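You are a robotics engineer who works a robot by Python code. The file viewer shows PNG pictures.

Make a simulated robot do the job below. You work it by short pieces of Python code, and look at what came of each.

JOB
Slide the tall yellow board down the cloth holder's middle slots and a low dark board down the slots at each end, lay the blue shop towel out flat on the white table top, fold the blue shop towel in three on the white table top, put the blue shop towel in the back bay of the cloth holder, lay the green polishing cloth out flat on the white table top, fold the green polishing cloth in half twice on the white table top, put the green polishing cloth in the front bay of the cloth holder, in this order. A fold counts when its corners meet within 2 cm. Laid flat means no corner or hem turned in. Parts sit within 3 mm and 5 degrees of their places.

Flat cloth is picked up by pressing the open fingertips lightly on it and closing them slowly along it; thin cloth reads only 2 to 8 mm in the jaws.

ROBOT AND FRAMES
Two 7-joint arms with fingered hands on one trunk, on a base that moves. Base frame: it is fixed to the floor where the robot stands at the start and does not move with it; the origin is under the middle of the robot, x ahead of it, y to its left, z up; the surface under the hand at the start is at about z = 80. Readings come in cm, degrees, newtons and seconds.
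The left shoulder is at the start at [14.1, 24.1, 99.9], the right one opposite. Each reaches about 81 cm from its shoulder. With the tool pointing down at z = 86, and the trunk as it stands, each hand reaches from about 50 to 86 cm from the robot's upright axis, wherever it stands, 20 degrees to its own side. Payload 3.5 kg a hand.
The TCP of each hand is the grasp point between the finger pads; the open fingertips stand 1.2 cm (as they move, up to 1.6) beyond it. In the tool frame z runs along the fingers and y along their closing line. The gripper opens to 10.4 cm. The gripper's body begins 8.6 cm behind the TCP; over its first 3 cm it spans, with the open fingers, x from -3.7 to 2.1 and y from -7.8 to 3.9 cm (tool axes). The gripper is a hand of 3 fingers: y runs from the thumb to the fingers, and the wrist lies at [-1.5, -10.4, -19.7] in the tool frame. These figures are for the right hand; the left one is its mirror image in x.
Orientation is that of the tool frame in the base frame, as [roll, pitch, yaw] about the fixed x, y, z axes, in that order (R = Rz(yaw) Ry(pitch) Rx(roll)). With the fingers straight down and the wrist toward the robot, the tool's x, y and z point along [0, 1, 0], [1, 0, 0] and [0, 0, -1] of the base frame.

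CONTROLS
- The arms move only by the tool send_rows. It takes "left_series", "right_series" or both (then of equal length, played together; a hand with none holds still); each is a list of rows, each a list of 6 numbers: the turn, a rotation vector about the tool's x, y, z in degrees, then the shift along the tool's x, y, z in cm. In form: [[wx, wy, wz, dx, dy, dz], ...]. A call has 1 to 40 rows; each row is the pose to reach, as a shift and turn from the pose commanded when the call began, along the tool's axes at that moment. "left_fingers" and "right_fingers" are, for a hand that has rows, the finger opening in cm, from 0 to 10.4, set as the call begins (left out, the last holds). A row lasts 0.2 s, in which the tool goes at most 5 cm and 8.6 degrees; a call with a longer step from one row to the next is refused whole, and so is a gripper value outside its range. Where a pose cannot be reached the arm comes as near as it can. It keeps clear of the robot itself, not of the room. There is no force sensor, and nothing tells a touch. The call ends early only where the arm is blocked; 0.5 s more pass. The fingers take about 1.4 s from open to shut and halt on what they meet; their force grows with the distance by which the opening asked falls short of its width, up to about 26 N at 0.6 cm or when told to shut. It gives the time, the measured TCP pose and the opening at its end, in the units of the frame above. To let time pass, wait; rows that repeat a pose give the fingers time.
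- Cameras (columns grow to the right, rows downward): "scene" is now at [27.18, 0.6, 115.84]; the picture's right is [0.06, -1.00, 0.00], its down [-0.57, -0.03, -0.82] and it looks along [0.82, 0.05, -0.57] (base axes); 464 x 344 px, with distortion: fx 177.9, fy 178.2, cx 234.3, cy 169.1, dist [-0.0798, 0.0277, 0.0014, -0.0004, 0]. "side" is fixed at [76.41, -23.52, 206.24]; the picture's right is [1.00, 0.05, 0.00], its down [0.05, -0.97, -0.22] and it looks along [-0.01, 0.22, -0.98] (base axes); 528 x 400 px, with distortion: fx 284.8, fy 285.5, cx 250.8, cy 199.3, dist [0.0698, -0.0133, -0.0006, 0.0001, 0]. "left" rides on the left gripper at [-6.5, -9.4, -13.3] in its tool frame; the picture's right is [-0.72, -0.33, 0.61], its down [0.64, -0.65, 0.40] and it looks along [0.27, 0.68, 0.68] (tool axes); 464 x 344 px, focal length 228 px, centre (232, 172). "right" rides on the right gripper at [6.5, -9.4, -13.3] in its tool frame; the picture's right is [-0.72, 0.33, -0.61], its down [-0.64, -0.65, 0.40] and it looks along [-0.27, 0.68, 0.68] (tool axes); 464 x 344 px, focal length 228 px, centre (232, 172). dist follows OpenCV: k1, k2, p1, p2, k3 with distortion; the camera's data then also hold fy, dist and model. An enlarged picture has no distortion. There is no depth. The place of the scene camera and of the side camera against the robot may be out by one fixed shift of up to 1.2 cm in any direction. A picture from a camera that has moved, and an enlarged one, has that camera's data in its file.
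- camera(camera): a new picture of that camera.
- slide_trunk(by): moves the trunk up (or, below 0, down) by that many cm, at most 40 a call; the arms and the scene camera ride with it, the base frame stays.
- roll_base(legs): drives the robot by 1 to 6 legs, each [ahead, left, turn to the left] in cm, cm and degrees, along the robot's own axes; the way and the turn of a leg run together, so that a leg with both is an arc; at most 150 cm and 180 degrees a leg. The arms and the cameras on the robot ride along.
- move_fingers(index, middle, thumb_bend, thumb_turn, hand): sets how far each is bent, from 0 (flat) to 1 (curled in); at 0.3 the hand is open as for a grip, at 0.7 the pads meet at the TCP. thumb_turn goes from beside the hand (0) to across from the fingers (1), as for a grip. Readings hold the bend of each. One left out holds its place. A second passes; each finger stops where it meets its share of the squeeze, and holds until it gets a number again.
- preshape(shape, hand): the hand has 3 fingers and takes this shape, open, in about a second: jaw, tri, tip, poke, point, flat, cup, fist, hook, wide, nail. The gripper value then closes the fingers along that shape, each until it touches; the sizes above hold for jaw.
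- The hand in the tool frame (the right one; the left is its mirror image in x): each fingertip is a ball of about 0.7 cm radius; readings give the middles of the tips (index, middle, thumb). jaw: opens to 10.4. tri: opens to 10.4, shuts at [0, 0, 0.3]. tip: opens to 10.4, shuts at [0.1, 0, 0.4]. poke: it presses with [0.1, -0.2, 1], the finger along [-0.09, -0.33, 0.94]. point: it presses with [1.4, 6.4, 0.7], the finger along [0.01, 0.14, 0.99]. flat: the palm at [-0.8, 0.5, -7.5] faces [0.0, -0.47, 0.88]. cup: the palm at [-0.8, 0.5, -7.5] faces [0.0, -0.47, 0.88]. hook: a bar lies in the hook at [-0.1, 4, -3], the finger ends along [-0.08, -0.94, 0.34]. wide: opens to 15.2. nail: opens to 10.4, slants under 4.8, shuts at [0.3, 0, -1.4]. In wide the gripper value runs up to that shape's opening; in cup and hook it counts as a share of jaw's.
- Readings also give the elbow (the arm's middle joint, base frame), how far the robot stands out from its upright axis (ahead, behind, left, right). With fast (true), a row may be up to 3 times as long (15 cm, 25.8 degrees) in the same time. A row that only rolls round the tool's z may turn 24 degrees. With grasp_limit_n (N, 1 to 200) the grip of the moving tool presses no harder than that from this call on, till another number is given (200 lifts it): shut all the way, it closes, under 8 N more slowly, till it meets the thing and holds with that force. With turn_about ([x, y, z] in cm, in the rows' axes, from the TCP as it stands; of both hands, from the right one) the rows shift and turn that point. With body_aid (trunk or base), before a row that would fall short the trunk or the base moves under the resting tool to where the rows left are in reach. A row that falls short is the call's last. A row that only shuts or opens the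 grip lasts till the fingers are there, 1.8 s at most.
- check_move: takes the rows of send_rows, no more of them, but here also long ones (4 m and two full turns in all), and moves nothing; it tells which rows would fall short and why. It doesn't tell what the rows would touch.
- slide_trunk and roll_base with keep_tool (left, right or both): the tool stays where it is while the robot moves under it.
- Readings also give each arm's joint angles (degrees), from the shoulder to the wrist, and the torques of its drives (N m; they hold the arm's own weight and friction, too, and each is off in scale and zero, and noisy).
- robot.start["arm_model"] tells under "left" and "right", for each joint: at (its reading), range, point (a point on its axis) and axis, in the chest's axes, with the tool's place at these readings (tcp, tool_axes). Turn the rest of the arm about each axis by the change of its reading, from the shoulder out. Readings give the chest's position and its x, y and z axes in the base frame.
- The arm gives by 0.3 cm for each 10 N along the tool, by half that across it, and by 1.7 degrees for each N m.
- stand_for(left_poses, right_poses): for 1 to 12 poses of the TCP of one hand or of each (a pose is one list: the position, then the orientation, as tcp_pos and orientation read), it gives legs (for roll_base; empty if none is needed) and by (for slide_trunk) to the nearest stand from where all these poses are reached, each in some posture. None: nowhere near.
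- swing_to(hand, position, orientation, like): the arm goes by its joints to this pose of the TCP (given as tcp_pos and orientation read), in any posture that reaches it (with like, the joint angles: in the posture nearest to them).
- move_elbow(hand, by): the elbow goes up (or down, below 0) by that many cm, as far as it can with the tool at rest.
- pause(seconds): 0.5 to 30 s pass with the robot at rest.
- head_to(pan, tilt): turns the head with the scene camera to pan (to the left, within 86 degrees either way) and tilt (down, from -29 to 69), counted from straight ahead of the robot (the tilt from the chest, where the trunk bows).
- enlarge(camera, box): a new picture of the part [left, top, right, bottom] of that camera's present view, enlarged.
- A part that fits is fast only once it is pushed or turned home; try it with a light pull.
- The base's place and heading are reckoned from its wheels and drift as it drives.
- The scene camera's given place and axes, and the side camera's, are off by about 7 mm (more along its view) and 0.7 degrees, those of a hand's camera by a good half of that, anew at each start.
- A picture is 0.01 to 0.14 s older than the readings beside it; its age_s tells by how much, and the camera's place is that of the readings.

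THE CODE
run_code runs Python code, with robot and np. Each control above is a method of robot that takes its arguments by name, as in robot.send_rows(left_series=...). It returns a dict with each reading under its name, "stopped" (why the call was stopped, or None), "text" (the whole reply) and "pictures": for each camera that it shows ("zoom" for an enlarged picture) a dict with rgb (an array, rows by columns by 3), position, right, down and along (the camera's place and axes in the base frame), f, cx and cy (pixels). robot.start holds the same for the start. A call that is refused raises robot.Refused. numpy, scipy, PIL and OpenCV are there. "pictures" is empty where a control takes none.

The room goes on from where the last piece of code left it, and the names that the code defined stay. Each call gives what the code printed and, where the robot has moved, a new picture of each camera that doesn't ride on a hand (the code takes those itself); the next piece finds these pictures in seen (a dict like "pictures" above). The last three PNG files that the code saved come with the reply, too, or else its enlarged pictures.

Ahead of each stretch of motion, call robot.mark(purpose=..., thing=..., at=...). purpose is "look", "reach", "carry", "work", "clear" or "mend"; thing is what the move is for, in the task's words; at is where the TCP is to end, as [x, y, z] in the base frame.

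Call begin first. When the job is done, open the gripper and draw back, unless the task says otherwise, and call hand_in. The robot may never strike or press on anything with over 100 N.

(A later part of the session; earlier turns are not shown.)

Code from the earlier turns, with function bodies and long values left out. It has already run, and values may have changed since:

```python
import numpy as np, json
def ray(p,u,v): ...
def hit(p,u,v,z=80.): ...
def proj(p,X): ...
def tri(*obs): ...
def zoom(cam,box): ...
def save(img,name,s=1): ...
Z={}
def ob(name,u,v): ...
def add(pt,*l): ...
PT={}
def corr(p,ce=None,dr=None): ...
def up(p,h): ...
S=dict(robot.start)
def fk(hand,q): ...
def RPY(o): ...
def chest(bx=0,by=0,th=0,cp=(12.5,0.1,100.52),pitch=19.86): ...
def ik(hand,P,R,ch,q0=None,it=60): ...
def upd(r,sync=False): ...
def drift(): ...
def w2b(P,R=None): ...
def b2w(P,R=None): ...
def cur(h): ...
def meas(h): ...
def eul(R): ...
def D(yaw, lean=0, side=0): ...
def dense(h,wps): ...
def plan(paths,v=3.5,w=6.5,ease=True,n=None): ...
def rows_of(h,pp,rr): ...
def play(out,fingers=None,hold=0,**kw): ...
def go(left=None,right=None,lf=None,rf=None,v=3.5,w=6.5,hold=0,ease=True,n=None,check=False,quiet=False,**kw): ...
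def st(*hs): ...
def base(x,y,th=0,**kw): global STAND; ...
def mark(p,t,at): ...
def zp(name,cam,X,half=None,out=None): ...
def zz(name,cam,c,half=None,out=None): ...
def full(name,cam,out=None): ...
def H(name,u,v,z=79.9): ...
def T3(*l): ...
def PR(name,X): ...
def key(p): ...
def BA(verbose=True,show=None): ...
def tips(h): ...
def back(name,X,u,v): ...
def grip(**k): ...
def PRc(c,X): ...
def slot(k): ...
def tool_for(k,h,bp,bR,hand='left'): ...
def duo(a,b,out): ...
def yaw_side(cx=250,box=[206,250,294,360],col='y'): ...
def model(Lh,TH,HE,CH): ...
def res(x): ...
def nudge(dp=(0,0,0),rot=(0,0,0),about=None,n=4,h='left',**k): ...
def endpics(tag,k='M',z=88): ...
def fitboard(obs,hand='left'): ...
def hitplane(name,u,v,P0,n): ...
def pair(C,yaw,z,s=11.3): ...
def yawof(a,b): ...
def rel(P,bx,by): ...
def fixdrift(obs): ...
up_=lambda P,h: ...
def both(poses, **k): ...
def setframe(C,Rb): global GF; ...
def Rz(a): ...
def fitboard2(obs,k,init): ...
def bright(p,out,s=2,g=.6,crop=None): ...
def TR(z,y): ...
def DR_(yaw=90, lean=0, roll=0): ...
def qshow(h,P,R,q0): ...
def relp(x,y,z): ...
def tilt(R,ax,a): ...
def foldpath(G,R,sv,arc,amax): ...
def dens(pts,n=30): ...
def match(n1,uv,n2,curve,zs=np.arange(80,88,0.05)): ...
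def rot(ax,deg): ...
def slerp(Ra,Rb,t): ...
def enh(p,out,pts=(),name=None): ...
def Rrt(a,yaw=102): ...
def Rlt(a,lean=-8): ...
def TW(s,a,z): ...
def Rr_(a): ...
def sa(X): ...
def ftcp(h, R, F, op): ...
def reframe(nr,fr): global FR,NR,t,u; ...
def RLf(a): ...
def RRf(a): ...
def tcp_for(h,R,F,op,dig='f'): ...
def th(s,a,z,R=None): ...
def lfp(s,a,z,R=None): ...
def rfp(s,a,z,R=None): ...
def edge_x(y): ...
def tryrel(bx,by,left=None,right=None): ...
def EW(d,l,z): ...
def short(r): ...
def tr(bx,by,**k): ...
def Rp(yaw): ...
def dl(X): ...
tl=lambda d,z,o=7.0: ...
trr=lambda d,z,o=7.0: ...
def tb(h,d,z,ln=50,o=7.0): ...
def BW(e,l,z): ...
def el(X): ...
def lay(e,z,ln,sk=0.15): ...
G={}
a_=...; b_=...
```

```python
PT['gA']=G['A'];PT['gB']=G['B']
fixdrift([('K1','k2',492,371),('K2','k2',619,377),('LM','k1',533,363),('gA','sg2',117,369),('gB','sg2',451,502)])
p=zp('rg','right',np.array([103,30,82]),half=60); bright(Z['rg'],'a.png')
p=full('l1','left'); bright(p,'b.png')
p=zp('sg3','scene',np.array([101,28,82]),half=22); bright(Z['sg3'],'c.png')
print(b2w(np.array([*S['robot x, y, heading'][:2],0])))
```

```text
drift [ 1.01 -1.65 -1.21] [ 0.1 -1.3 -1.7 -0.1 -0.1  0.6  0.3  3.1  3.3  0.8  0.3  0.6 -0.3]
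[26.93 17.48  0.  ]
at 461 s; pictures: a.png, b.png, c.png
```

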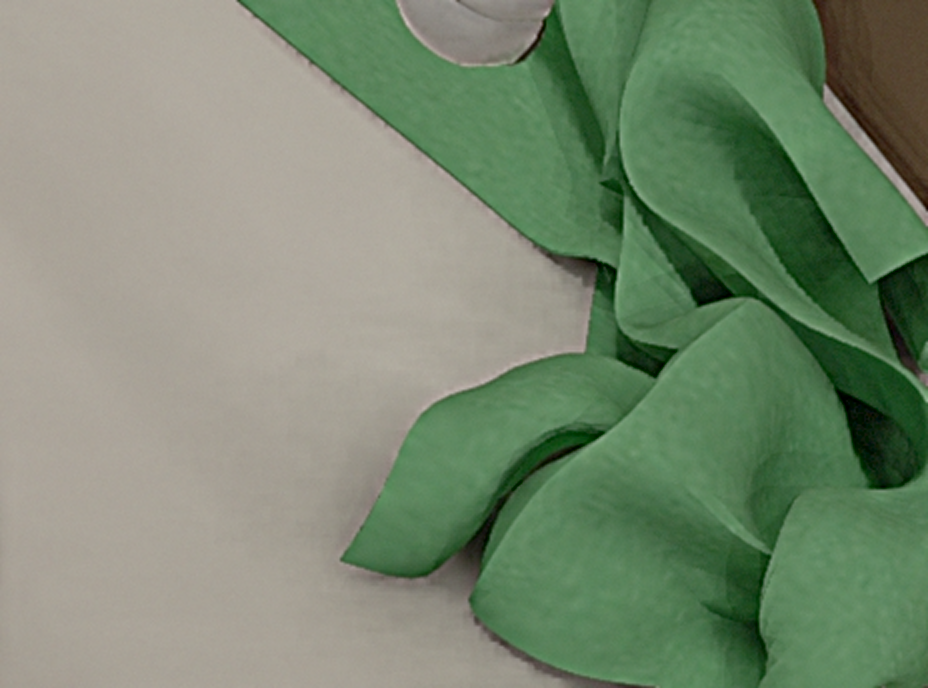

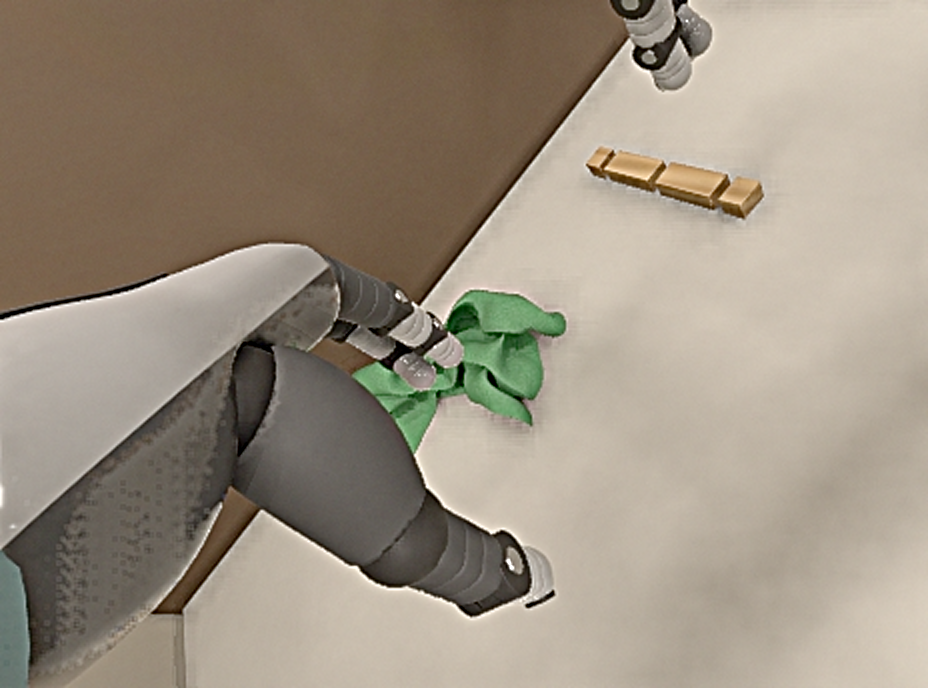

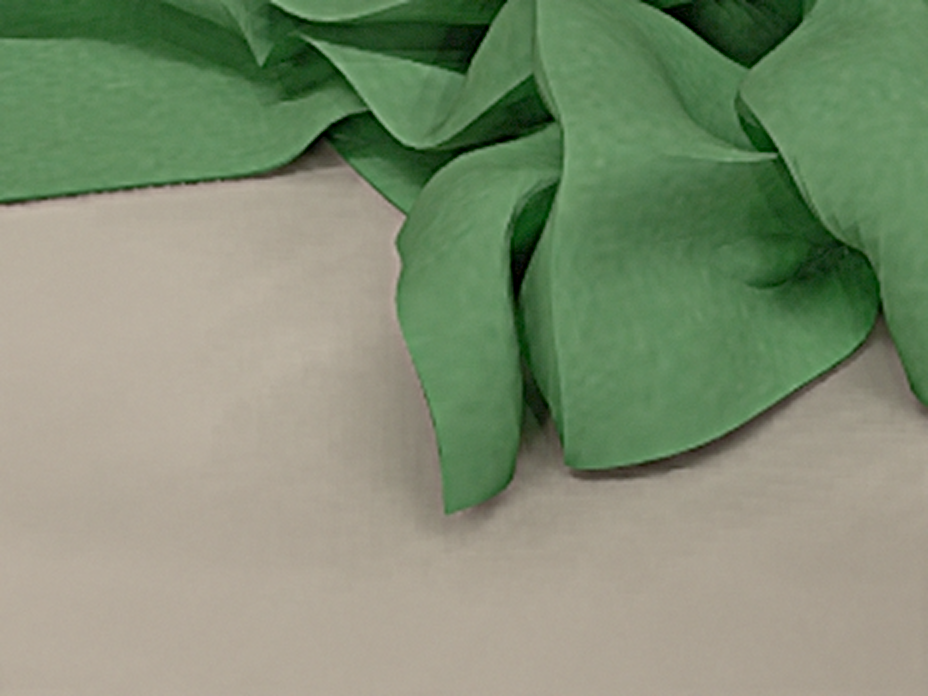

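```python
A=H('dg',505,143,80.15); h1=H('dg',545,320,80.15)-A; h2=H('dg',640,104,80.15)-A
print(A,h1,h2,H('sg2',117,369,80.15),H('sg2',370,347,80.15))
h1/=np.linalg.norm(h1); nin=np.array([-h1[1],h1[0],0]); yawA=np.degrees(np.arctan2(nin[1],nin[0]))+90; print(nin,yawA, np.degrees(np.arccos(h1@h2/np.linalg.norm(h2))))
op=3.4
PA=A+h1*2.4+nin*(0.5+op/2+0.8); PA[2]=81.05; RA=D(yawA)
wl=[(PA+[-6,-2,10],D(90)),(PA+[0,0,3.5],RA),(PA,RA),(PA+nin*1,RA)]
r=go(left=wl,check=True)
print(PA)
```

```text
[106.41  41.66  80.15] [ 1.55 -7.52  0.  ] [5.41 1.97 0.  ] [106.58  41.72  80.15] [108.33  32.8   80.15]
[0.98 0.2  0.  ] 101.65932485771307 98.37639210096314
check 11 every row is in reach
left fingertips at the last pose, as now bent (base frame): [[113.8, 43.3, 80.7], [113.5, 44.9, 80.7], [104.1, 41.7, 80.9]]
[109.83  39.92  81.05]
at 461 s; pictures: scene, side
```

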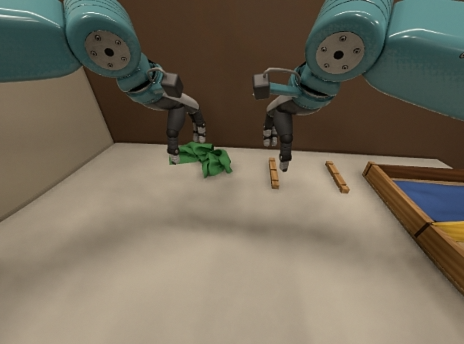

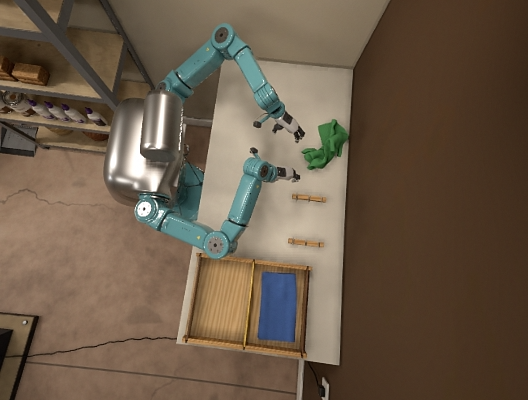

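```python
op=3.0
PA=A+h1*2.3+nin*(0.5+op/2+0.8); PA[2]=81.05
mark('reach','green polishing cloth',PA)
r=go(left=[(PA+[-7,-3,9],D(90)),(PA+[-0.6,-0.1,2.2],RA)],lf=op,v=3.0)
p=zp('l5','left',A+h1*2+nin*2,half=75); 
T=tips('left'); print(T)
enh(p,'a.png',pts=[[*T[2][:2],80.15],[*T[0][:2],80.15],[*T[1][:2],80.15],A],name='l5')
p=zp('sg3','scene',A+h1*2+nin*2,half=16); bright(Z['sg3'],'b.png')
```

```text
left t 463.4 [109.01  39.89  83.25] [179.9    0.2  101.59] err [-0.01  0.01  0.  ] [-0.18 -0.14 -0.07] w 3.05 q [ 118   18 -105   39   82  -58   40] elb [ 69.  49. 103.]
[[111.28  39.71  82.87]
 [110.88  41.34  82.79]
 [106.8   39.45  82.99]]
at 464 s; pictures: scene, side, a.png, b.png
```

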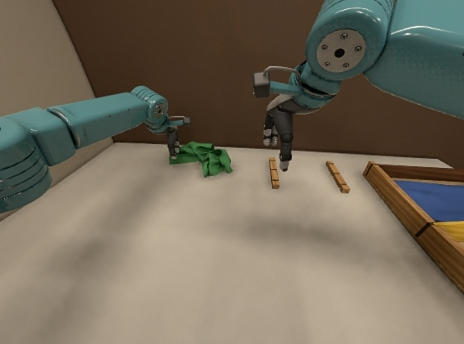

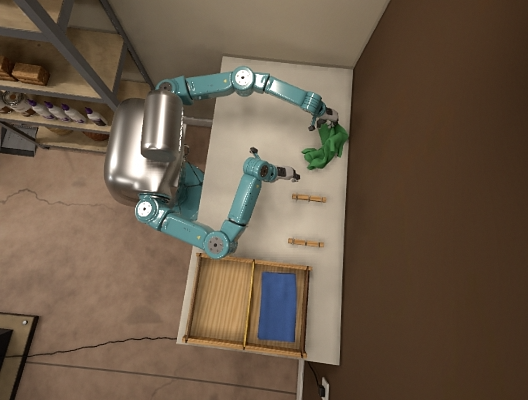

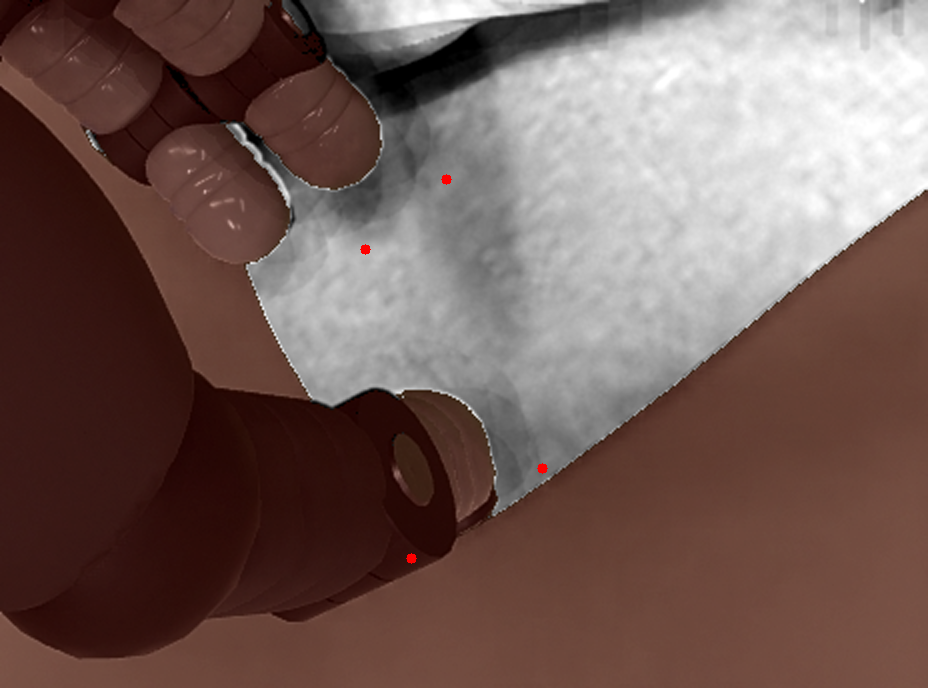

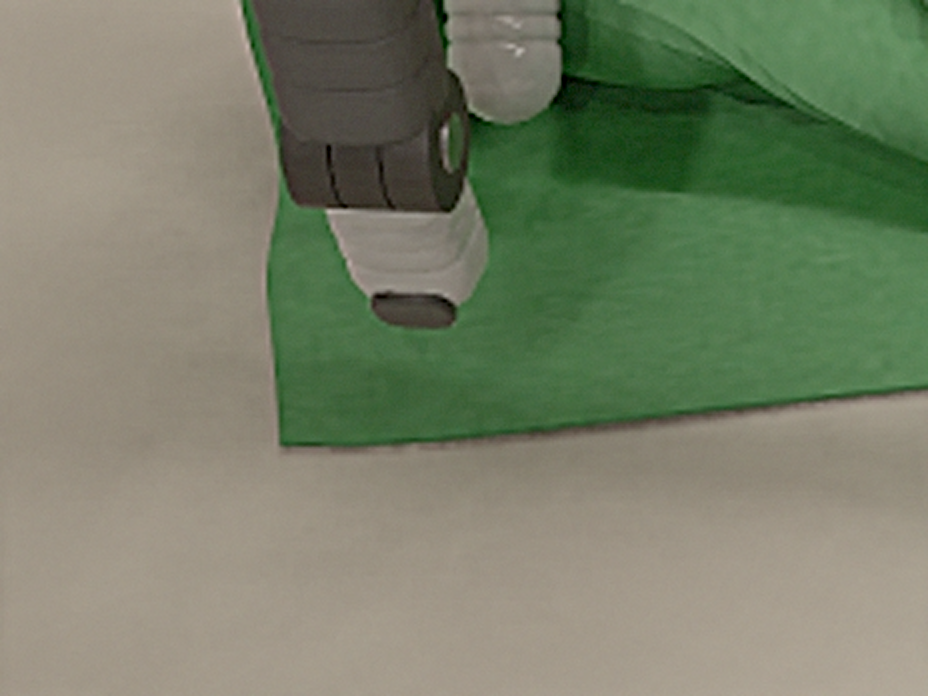

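```python
RA=D(yawA,1.0); PA=A+h1*2.3+nin*(0.42+op/2+0.8); PA[2]=81.12
r=go(left=[(PA,RA)],v=1.0,ease=False)
print(tips('left'))
r=go(left=[(PA+nin*0.9,RA)],lf=0,n=7,ease=False,grasp_limit_n=7.5)
print(tips('left'))
p=zp('l5','left',A+h1*2+nin*3+[0,0,1],half=85); bright(p,'a.png')
p=zp('sg3','scene',A+h1*2+nin*2,half=20); bright(Z['sg3'],'b.png')
```

```text
left t 465.1 [109.64  39.82  81.23] [179.    -0.3  101.39] err [ 0.1  -0.14  0.11] [ 0.29  0.06 -0.27] w 3.04 q [ 115   16 -105   36   80  -55   40] elb [ 70.  48. 102.]
[[111.92  39.64  80.87]
 [111.52  41.28  80.81]
 [107.44  39.4   80.93]]
left t 467.0 [110.38  40.17  81.34] [179.1   -0.3  101.39] err [-0.04  0.03  0.22] [ 0.27  0.16 -0.27] w 0.0 q [ 114   12 -103   27   82  -55   34] elb [ 70.  46. 101.]
[[110.72  39.66  81.  ]
 [110.36  41.31  80.93]
 [109.76  40.08  80.93]]
at 467 s; pictures: scene, side, a.png, b.png
```

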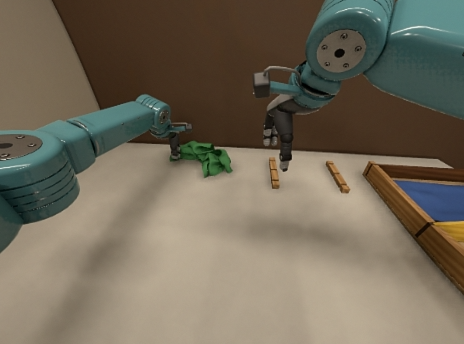

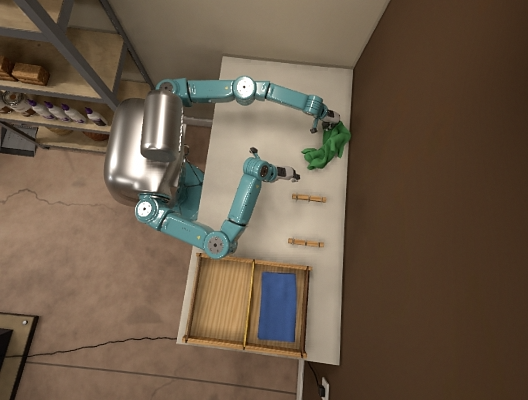

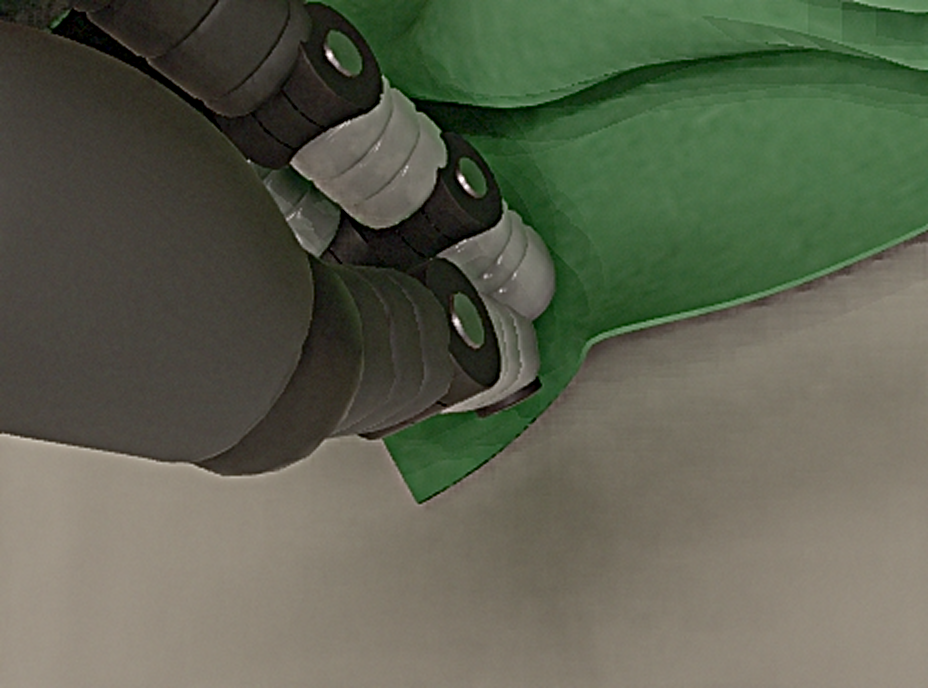

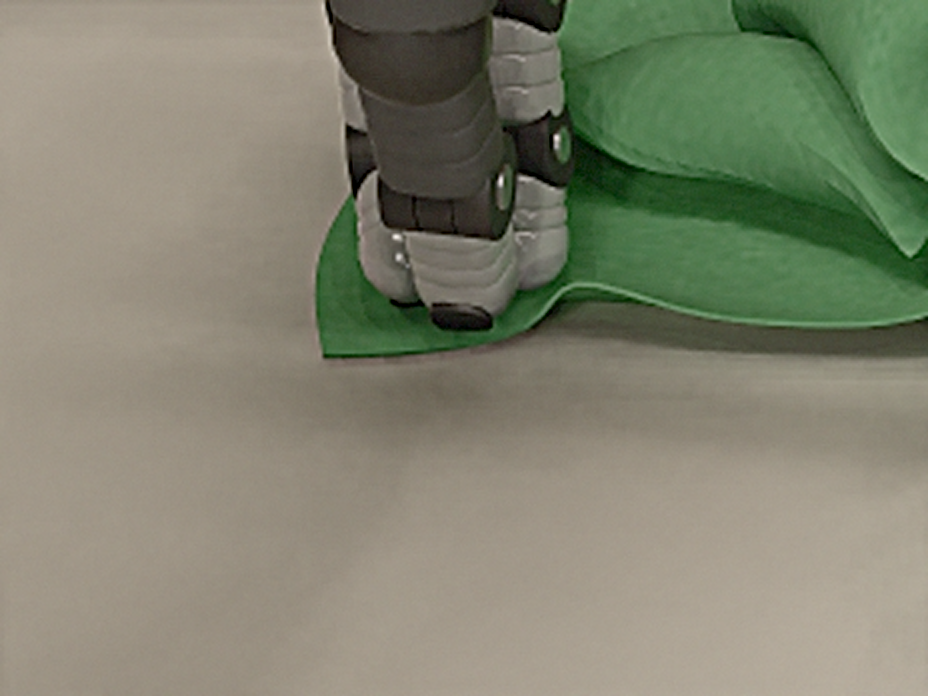

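```python
P0,_=cur('left'); RA=D(yawA,0.0)
op=5.0
P1=P0-nin*4.0-h1*0.5; P1[2]=81.12
mark('mend','green polishing cloth',P1)
r=go(left=[(P1,RA)],lf=op,n=7,ease=False)
T=tips('left');print(T)
p=zp('l5','left',P1,half=105); bright(p,'a.png')
p=zp('sg3','scene',P1,half=26); bright(Z['sg3'],'b.png')
```

```text
left t 469.1 [106.39  39.84  81.24] [179.6   -0.1  101.49] err [-0.01  0.02  0.12] [ 0.18 -0.37 -0.17] w 5.12 q [ 119   25 -109   55   77  -56   52] elb [ 68.  53. 104.]
[[109.72  39.97  80.81]
 [109.31  41.53  80.93]
 [103.21  39.11  80.96]]
at 469 s; pictures: scene, side, a.png, b.png
```

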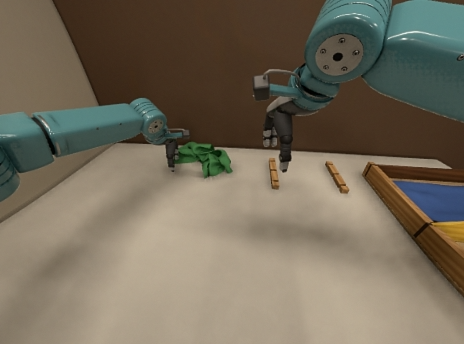

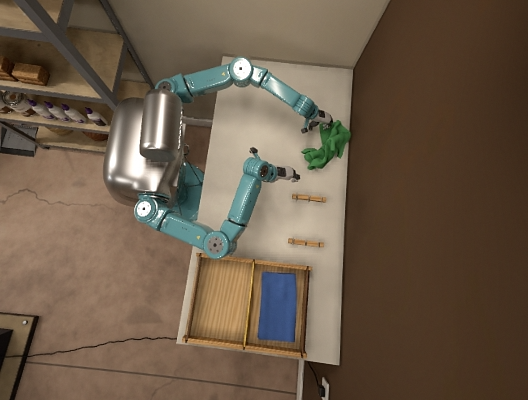

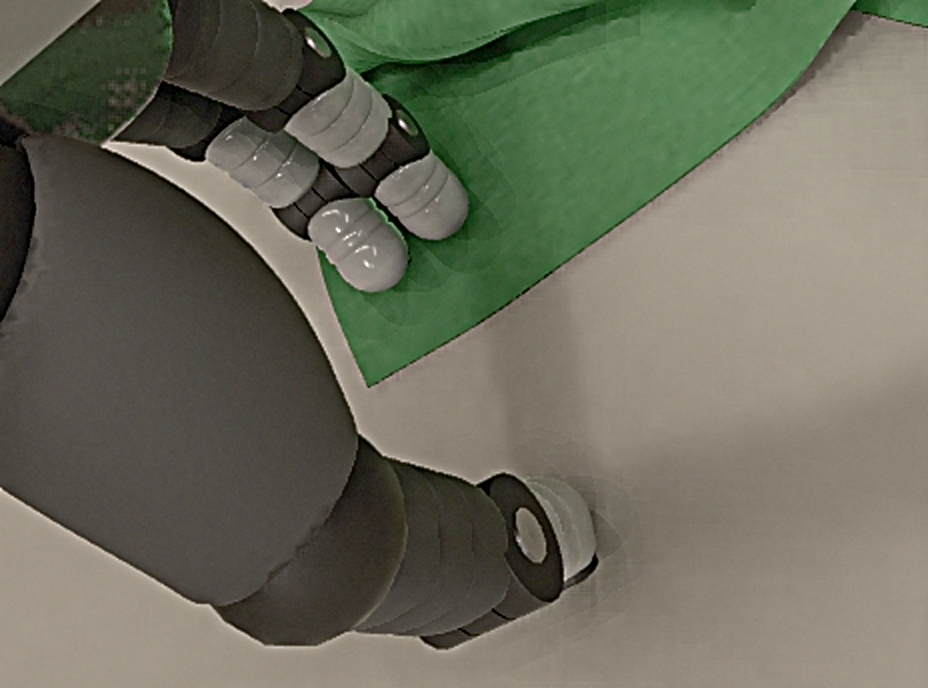

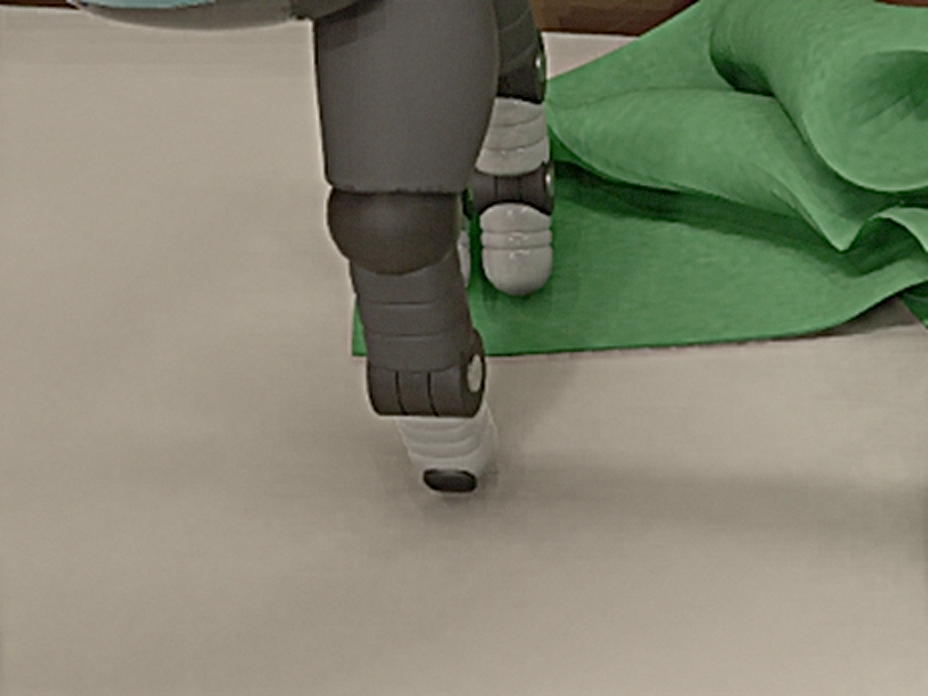

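```python
P0,_=cur('left')
P1=P0-nin*9.0+h1*0.5; P1[2]=81.08
r=go(left=[(P1,RA)],v=1.5)
T=tips('left');print(T)
p=zp('l5','left',P1+nin*3,half=125); bright(p,'a.png')
p=zp('sg3','scene',P1+nin*5+h1*6,half=50); bright(Z['sg3'],'b.png')
p=zp('dg2','side',np.array([105,30,82]),half=44); bright(Z['dg2'],'c.png')
```

```text
left t 471.3 [97.74 37.44 81.24] [179.6    0.   101.49] err [ 0.05 -0.08  0.16] [ 0.08 -0.39 -0.17] w 5.06 q [ 127   36 -115   89   68  -62   76] elb [ 65.  58. 107.]
[[101.07  37.56  80.81]
 [100.61  39.17  81.02]
 [ 94.56  36.7   80.96]]
at 471 s; pictures: scene, side, a.png, b.png, c.png
```

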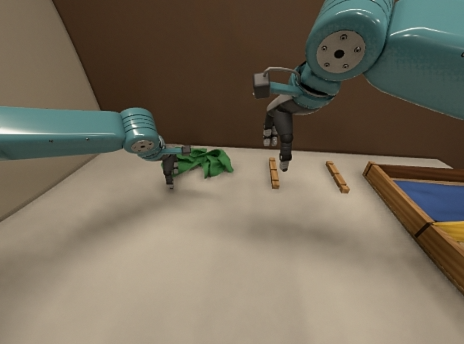

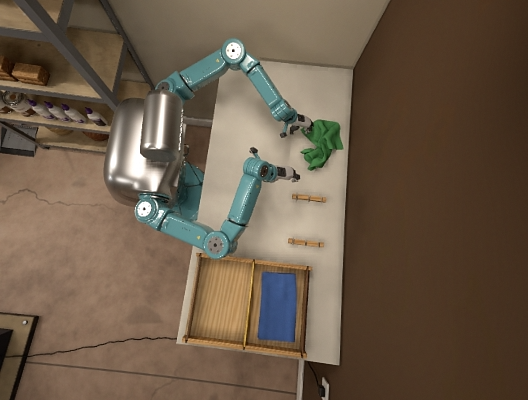

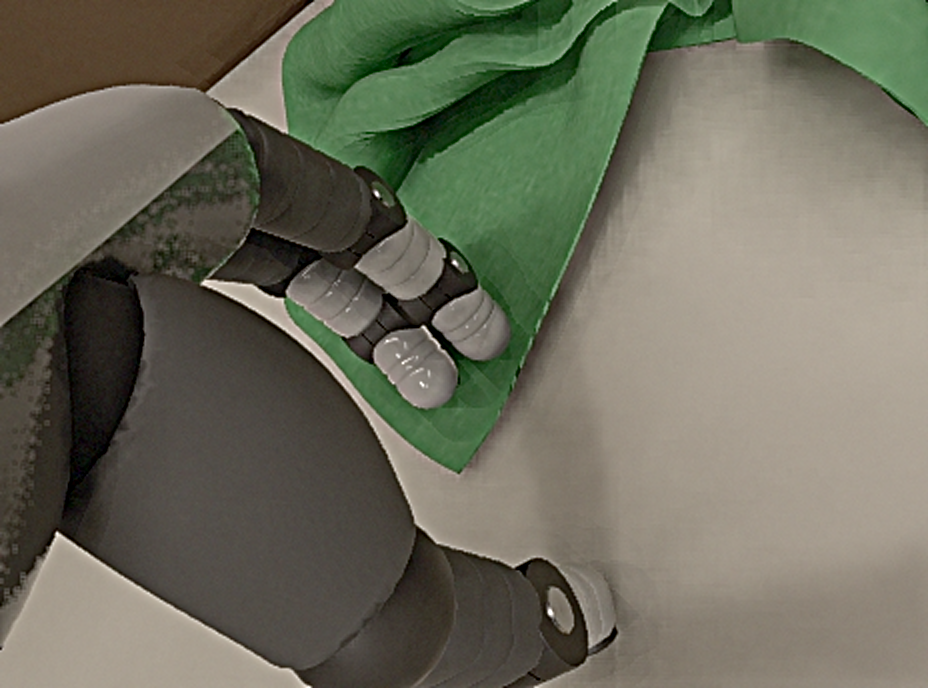

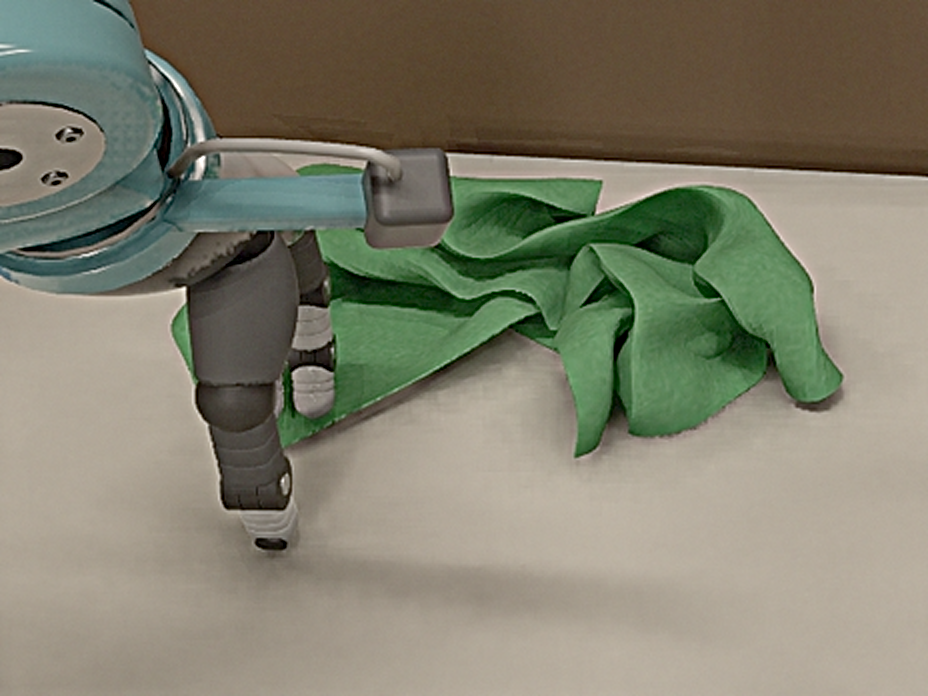

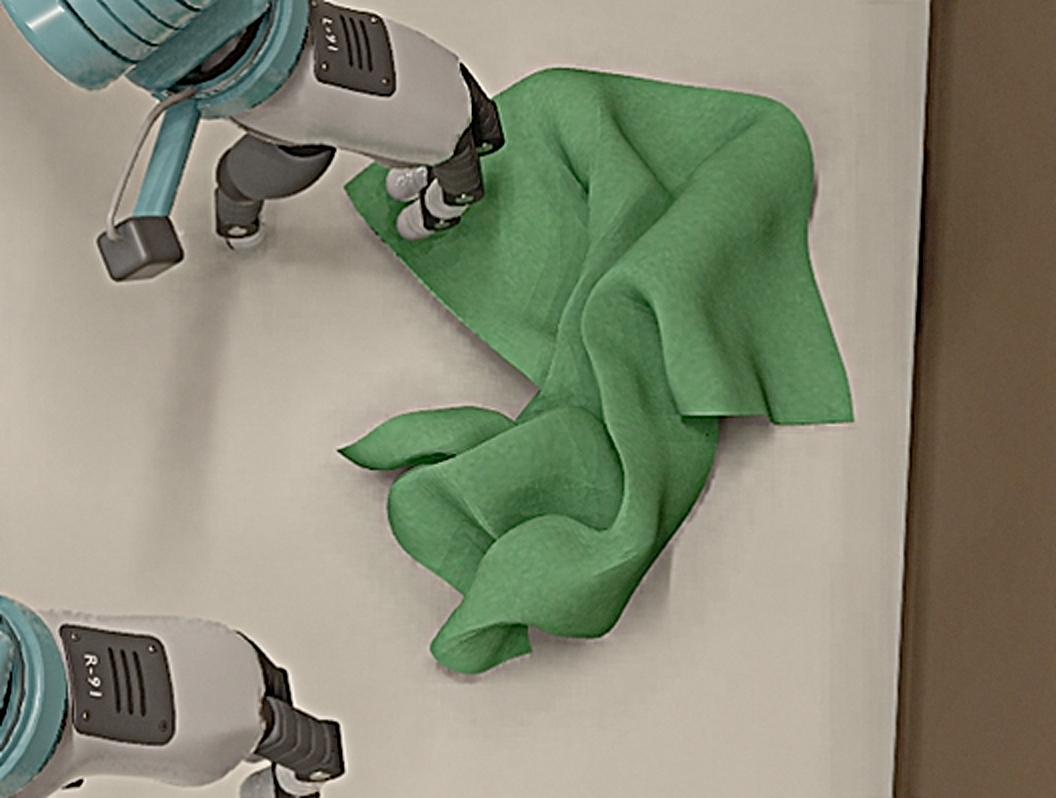

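```python
A=H('l5',459,472,80.2); hB=H('l5',540,330,80.4); hD=H('l5',340,380,80.3)
print(A,hB,hD,H('dg2',345,188,80.2),H('dg2',410,272,80.4))
h1=hB-A;h1[2]=0;h1/=np.linalg.norm(h1); nin=np.array([-h1[1],h1[0],0]); yawA=np.degrees(np.arctan2(nin[1],nin[0]))+90; print(nin,yawA)
op=4.6; yawP=yawA-6
RA=D(yawP); yv=RA[:,1]
TH=A+h1*2.6+nin*0.55
PA=TH+yv*(op/2+0.8); PA[2]=81.05
P0,R0=cur('left')
wl=[(P0+[0,0,1.6],R0),(PA+[-1,-1,2.6],D(yawP-8)),(PA+[0,0,1.3],RA)]
r=go(left=wl+[(PA,RA),(PA+yv*.8,RA)],check=True)
enh(Z['dg2'],'a.png',pts=[TH,PA+yv*(op/2+.7)+RA[:,0]*1.1,PA+yv*(op/2+.7)-RA[:,0]*.6],name='dg2')
```

```text
[98.23 39.48 80.2 ] [100.36  36.45  80.4 ] [102.47  42.85  80.3 ] [98.17 39.28 80.2 ] [100.74  35.71  80.4 ]
[0.82 0.57 0.  ] 125.06510749664406
check 5 every row is in reach
left fingertips at the last pose, as now bent (base frame): [[104.9, 43.2, 80.7], [103.9, 44.6, 80.8], [98.9, 40.4, 80.8]]
at 471 s; pictures: scene, side, a.png
```

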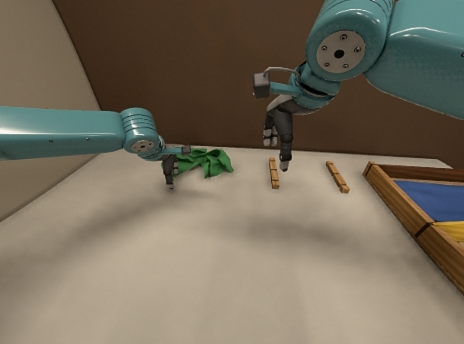

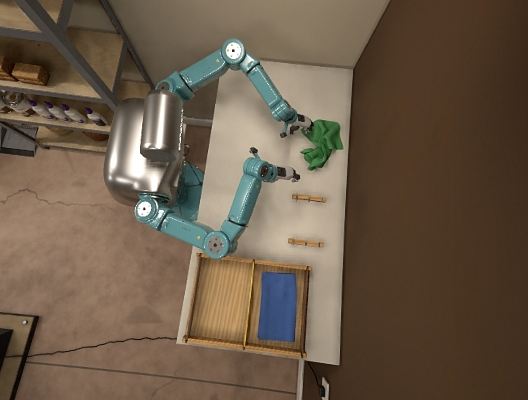

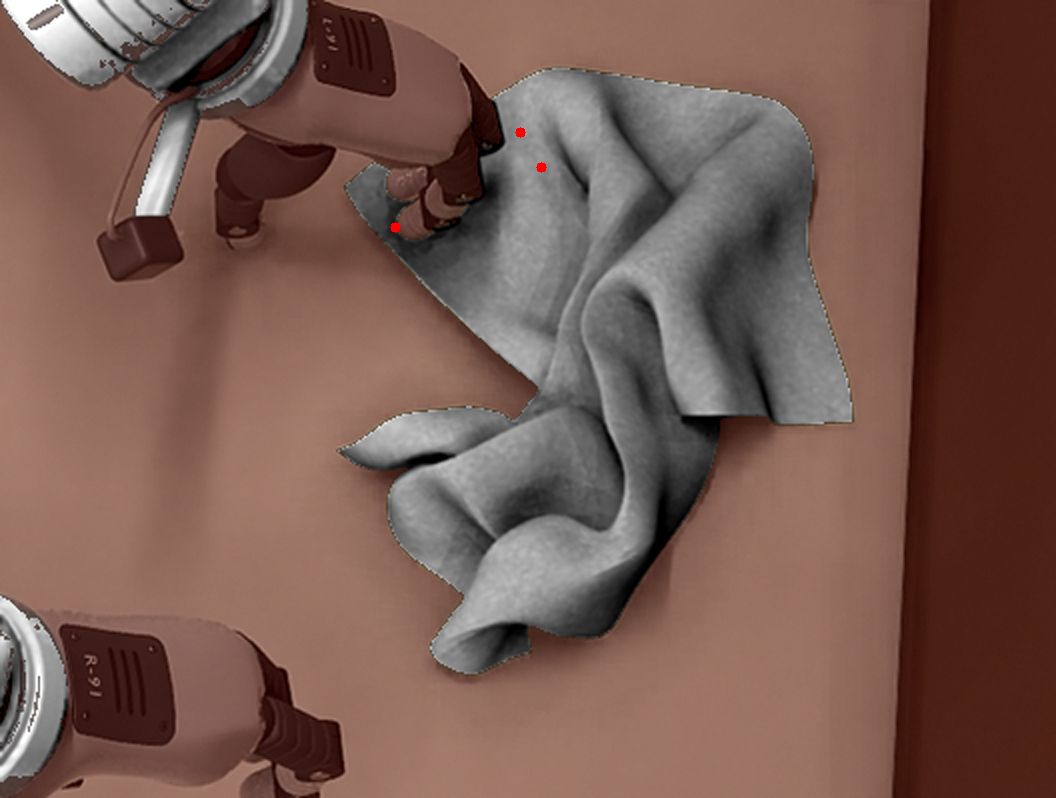

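```python
mark('reach','green polishing cloth',PA)
r=go(left=wl,lf=op,v=1.6)
p=zp('l5','left',A+h1*2+nin*2,half=95); T=tips('left')
THn=PA-yv*(op/2+0.8)
enh(p,'c.png',pts=[[*THn[:2],80.2],[*T[2][:2],80.2],A],name='l5')
print(T)
```

```text
left t 473.0 [103.01  39.17  82.51] [180.    -0.2  119.09] err [ 0.12 -0.    0.16] [0.17 0.1  0.02] w 4.66 q [ 124   24 -114   66   73  -69   78] elb [ 68.  52. 106.]
[[105.89  40.09  82.04]
 [105.14  41.6   82.13]
 [100.33  37.75  82.21]]
at 473 s; pictures: scene, side, c.png
```

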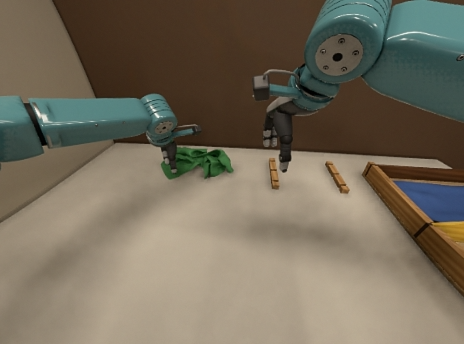

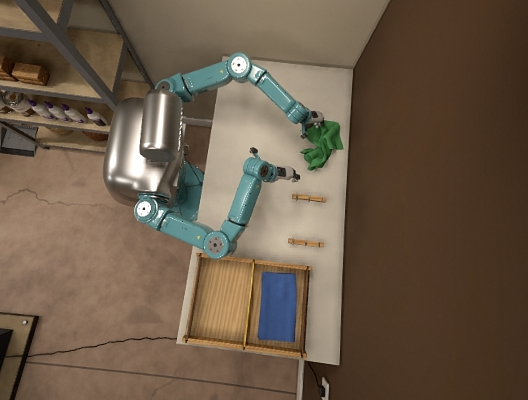

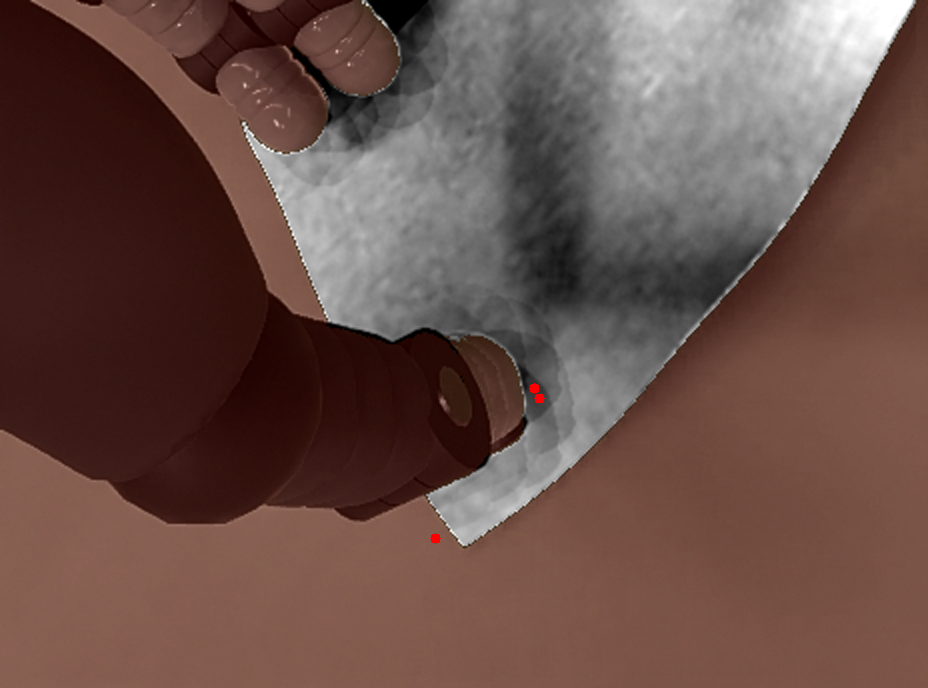

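```python
import inspect
print(PA,yv,op); st()
p=full('l0','left'); bright(p,'a.png')
p=zp('s0','side',np.array([106,31,80.5]),half=30); bright(p,'b.png')
p=zp('c0','scene',np.array([106,31,80.5]),half=30); bright(p,'c.png')
```

```text
[102.89  39.17  81.05] [0.87 0.49 0.  ] 4.6
left t 473.0 [103.01  39.17  82.51] [180.    -0.2  119.09] err [ 0.12 -0.    0.16] [0.17 0.1  0.02] w 4.66 q [ 124   24 -114   66   73  -69   78] elb [ 68.  52. 106.]
right t 473.0 [88.14  9.79 95.98] [179.9   -0.2   97.99] err [-0.13  0.16 -0.14] [-0.01  0.1   0.  ] w 8.18 q [124  25 -79  96  72 -87  61] elb [ 67. -16. 108.]
at 473 s; pictures: a.png, b.png, c.png
```

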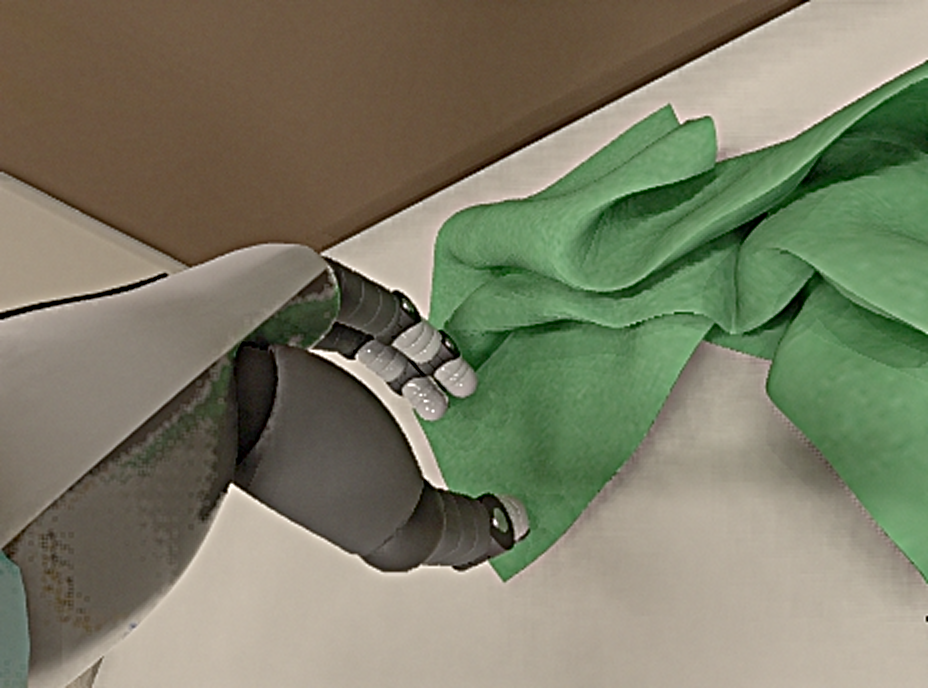

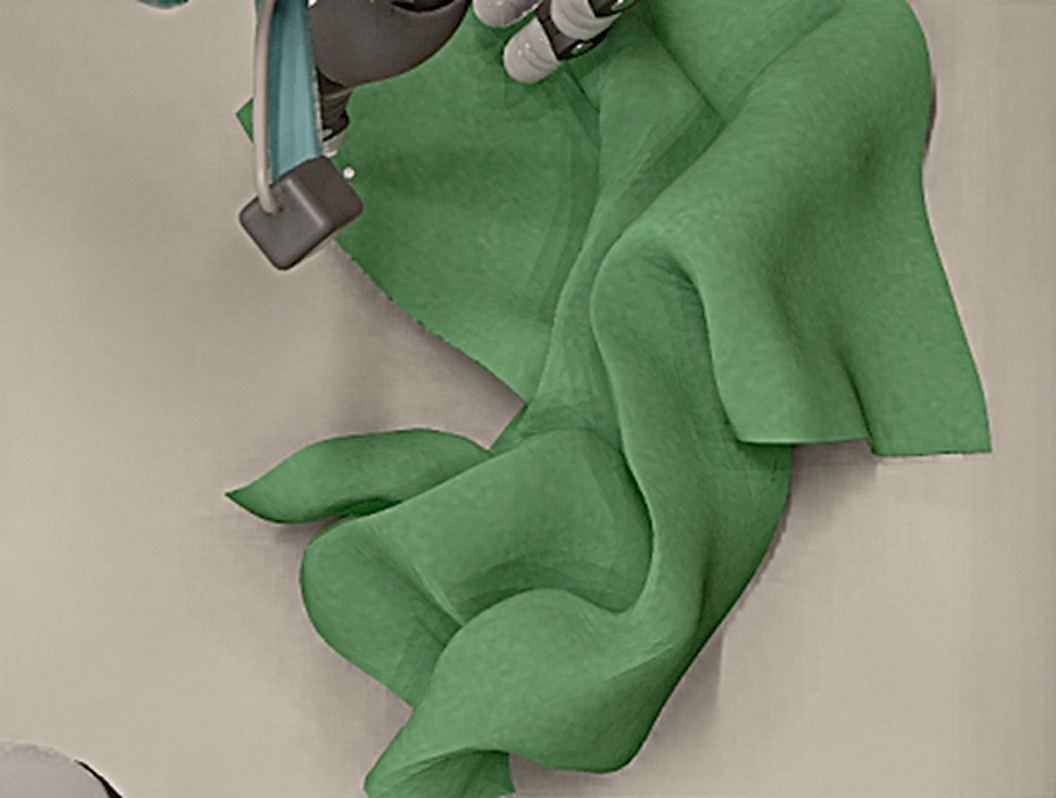

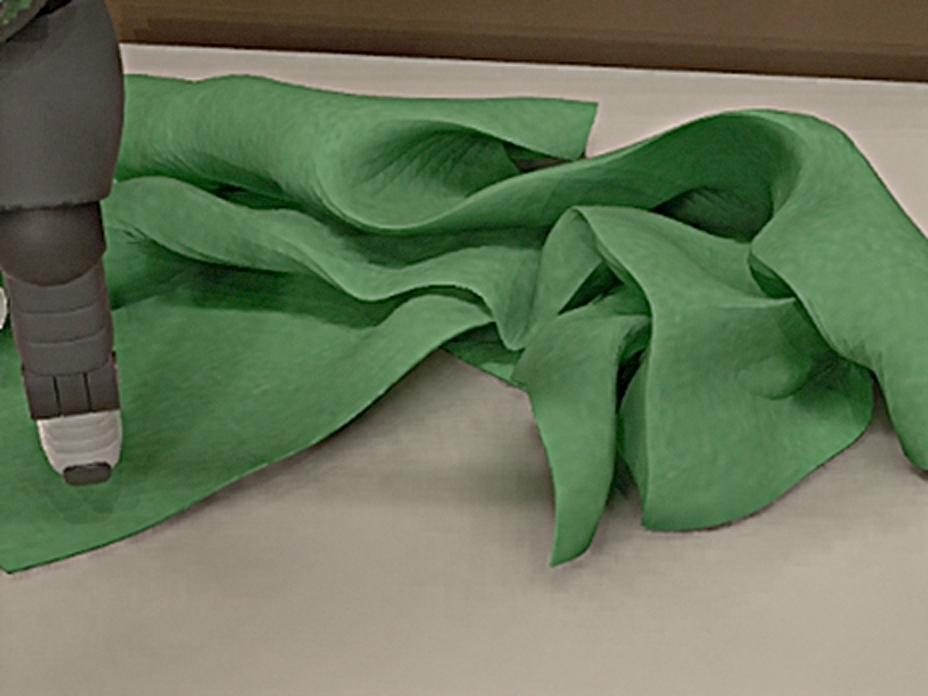

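```python
PA2=PA-yv*0.5; PA2[2]=80.98
mark('reach','green polishing cloth',PA2)
go(left=[(PA2,RA)],v=1.0)
print(tips('left'))
p=full('l0','left'); bright(p,'a.png')
p=zp('c0','scene',np.array([101,38,80.5]),half=22); bright(p,'c.png')
```

```text
left t 473.8 [102.6   38.97  81.16] [179.7   -0.3  118.99] err [0.15 0.04 0.18] [ 0.41 -0.12 -0.08] w 4.66 q [ 123   25 -114   68   71  -68   81] elb [ 68.  53. 106.]
[[105.49  39.89  80.7 ]
 [104.75  41.4   80.8 ]
 [ 99.92  37.56  80.84]]
at 474 s; pictures: scene, side, a.png, c.png
```

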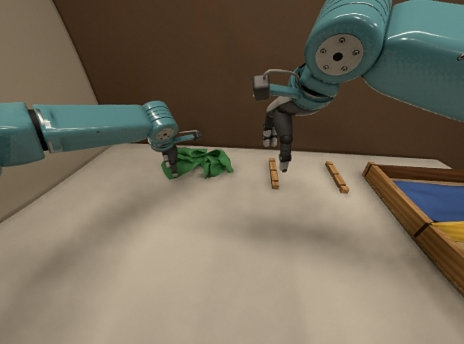

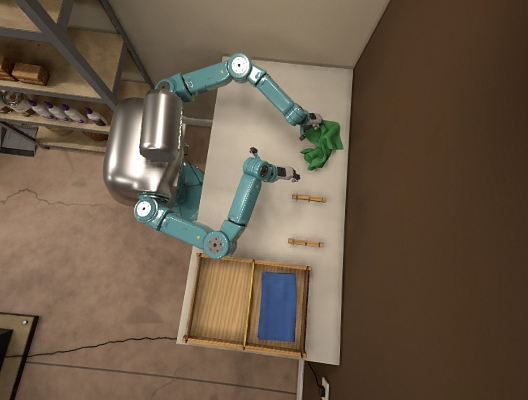

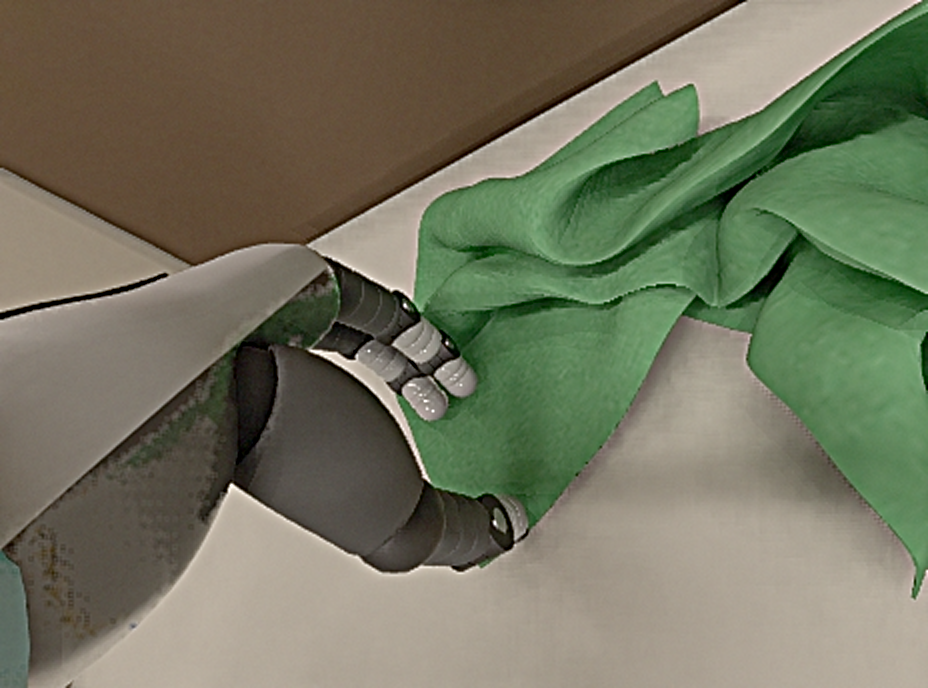

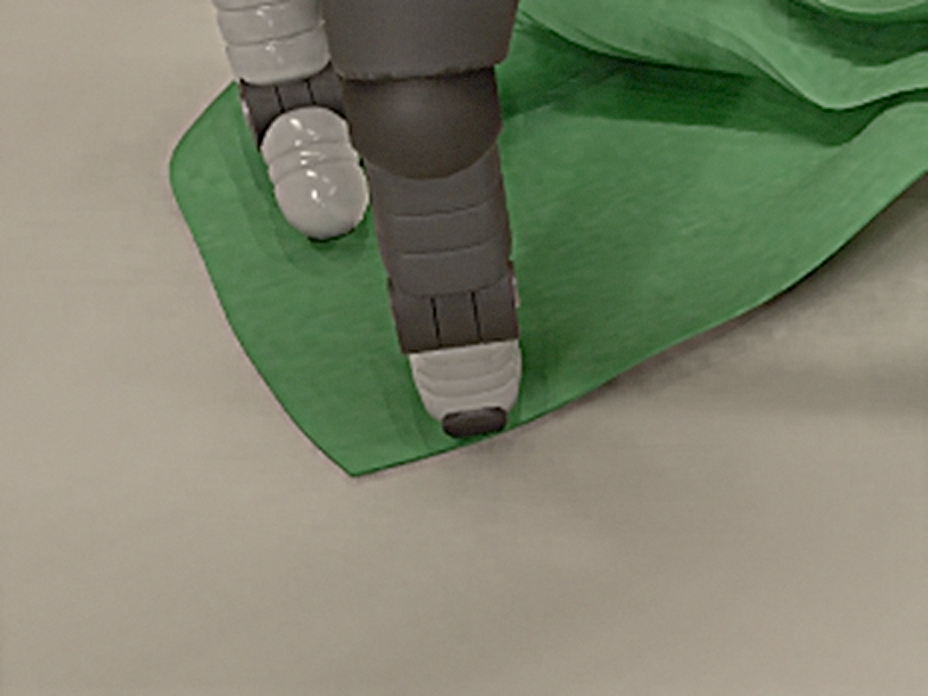

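```python
mark('reach','green polishing cloth',PA2+yv*.8)
go(left=[(PA2+yv*.8,RA)],lf=0,n=7,ease=False,grasp_limit_n=7.5)
print(tips('left'))
p=full('l0','left'); bright(p,'a.png')
p=zp('s0','side',np.array([103,39,80.5]),half=22); bright(p,'b.png')
p=zp('c0','scene',np.array([102,39,80.5]),half=22); bright(p,'c.png')
```

```text
left t 475.8 [103.27  39.23  81.36] [179.6   -0.2  118.89] err [ 0.12 -0.09  0.38] [ 0.37 -0.25 -0.18] w 0.0 q [ 123   24 -114   66   72  -68   79] elb [ 68.  52. 105.]
[[103.95  38.81  80.86]
 [103.21  40.45  80.85]
 [102.3   38.77  81.  ]]
at 476 s; pictures: scene, side, a.png, b.png, c.png
```

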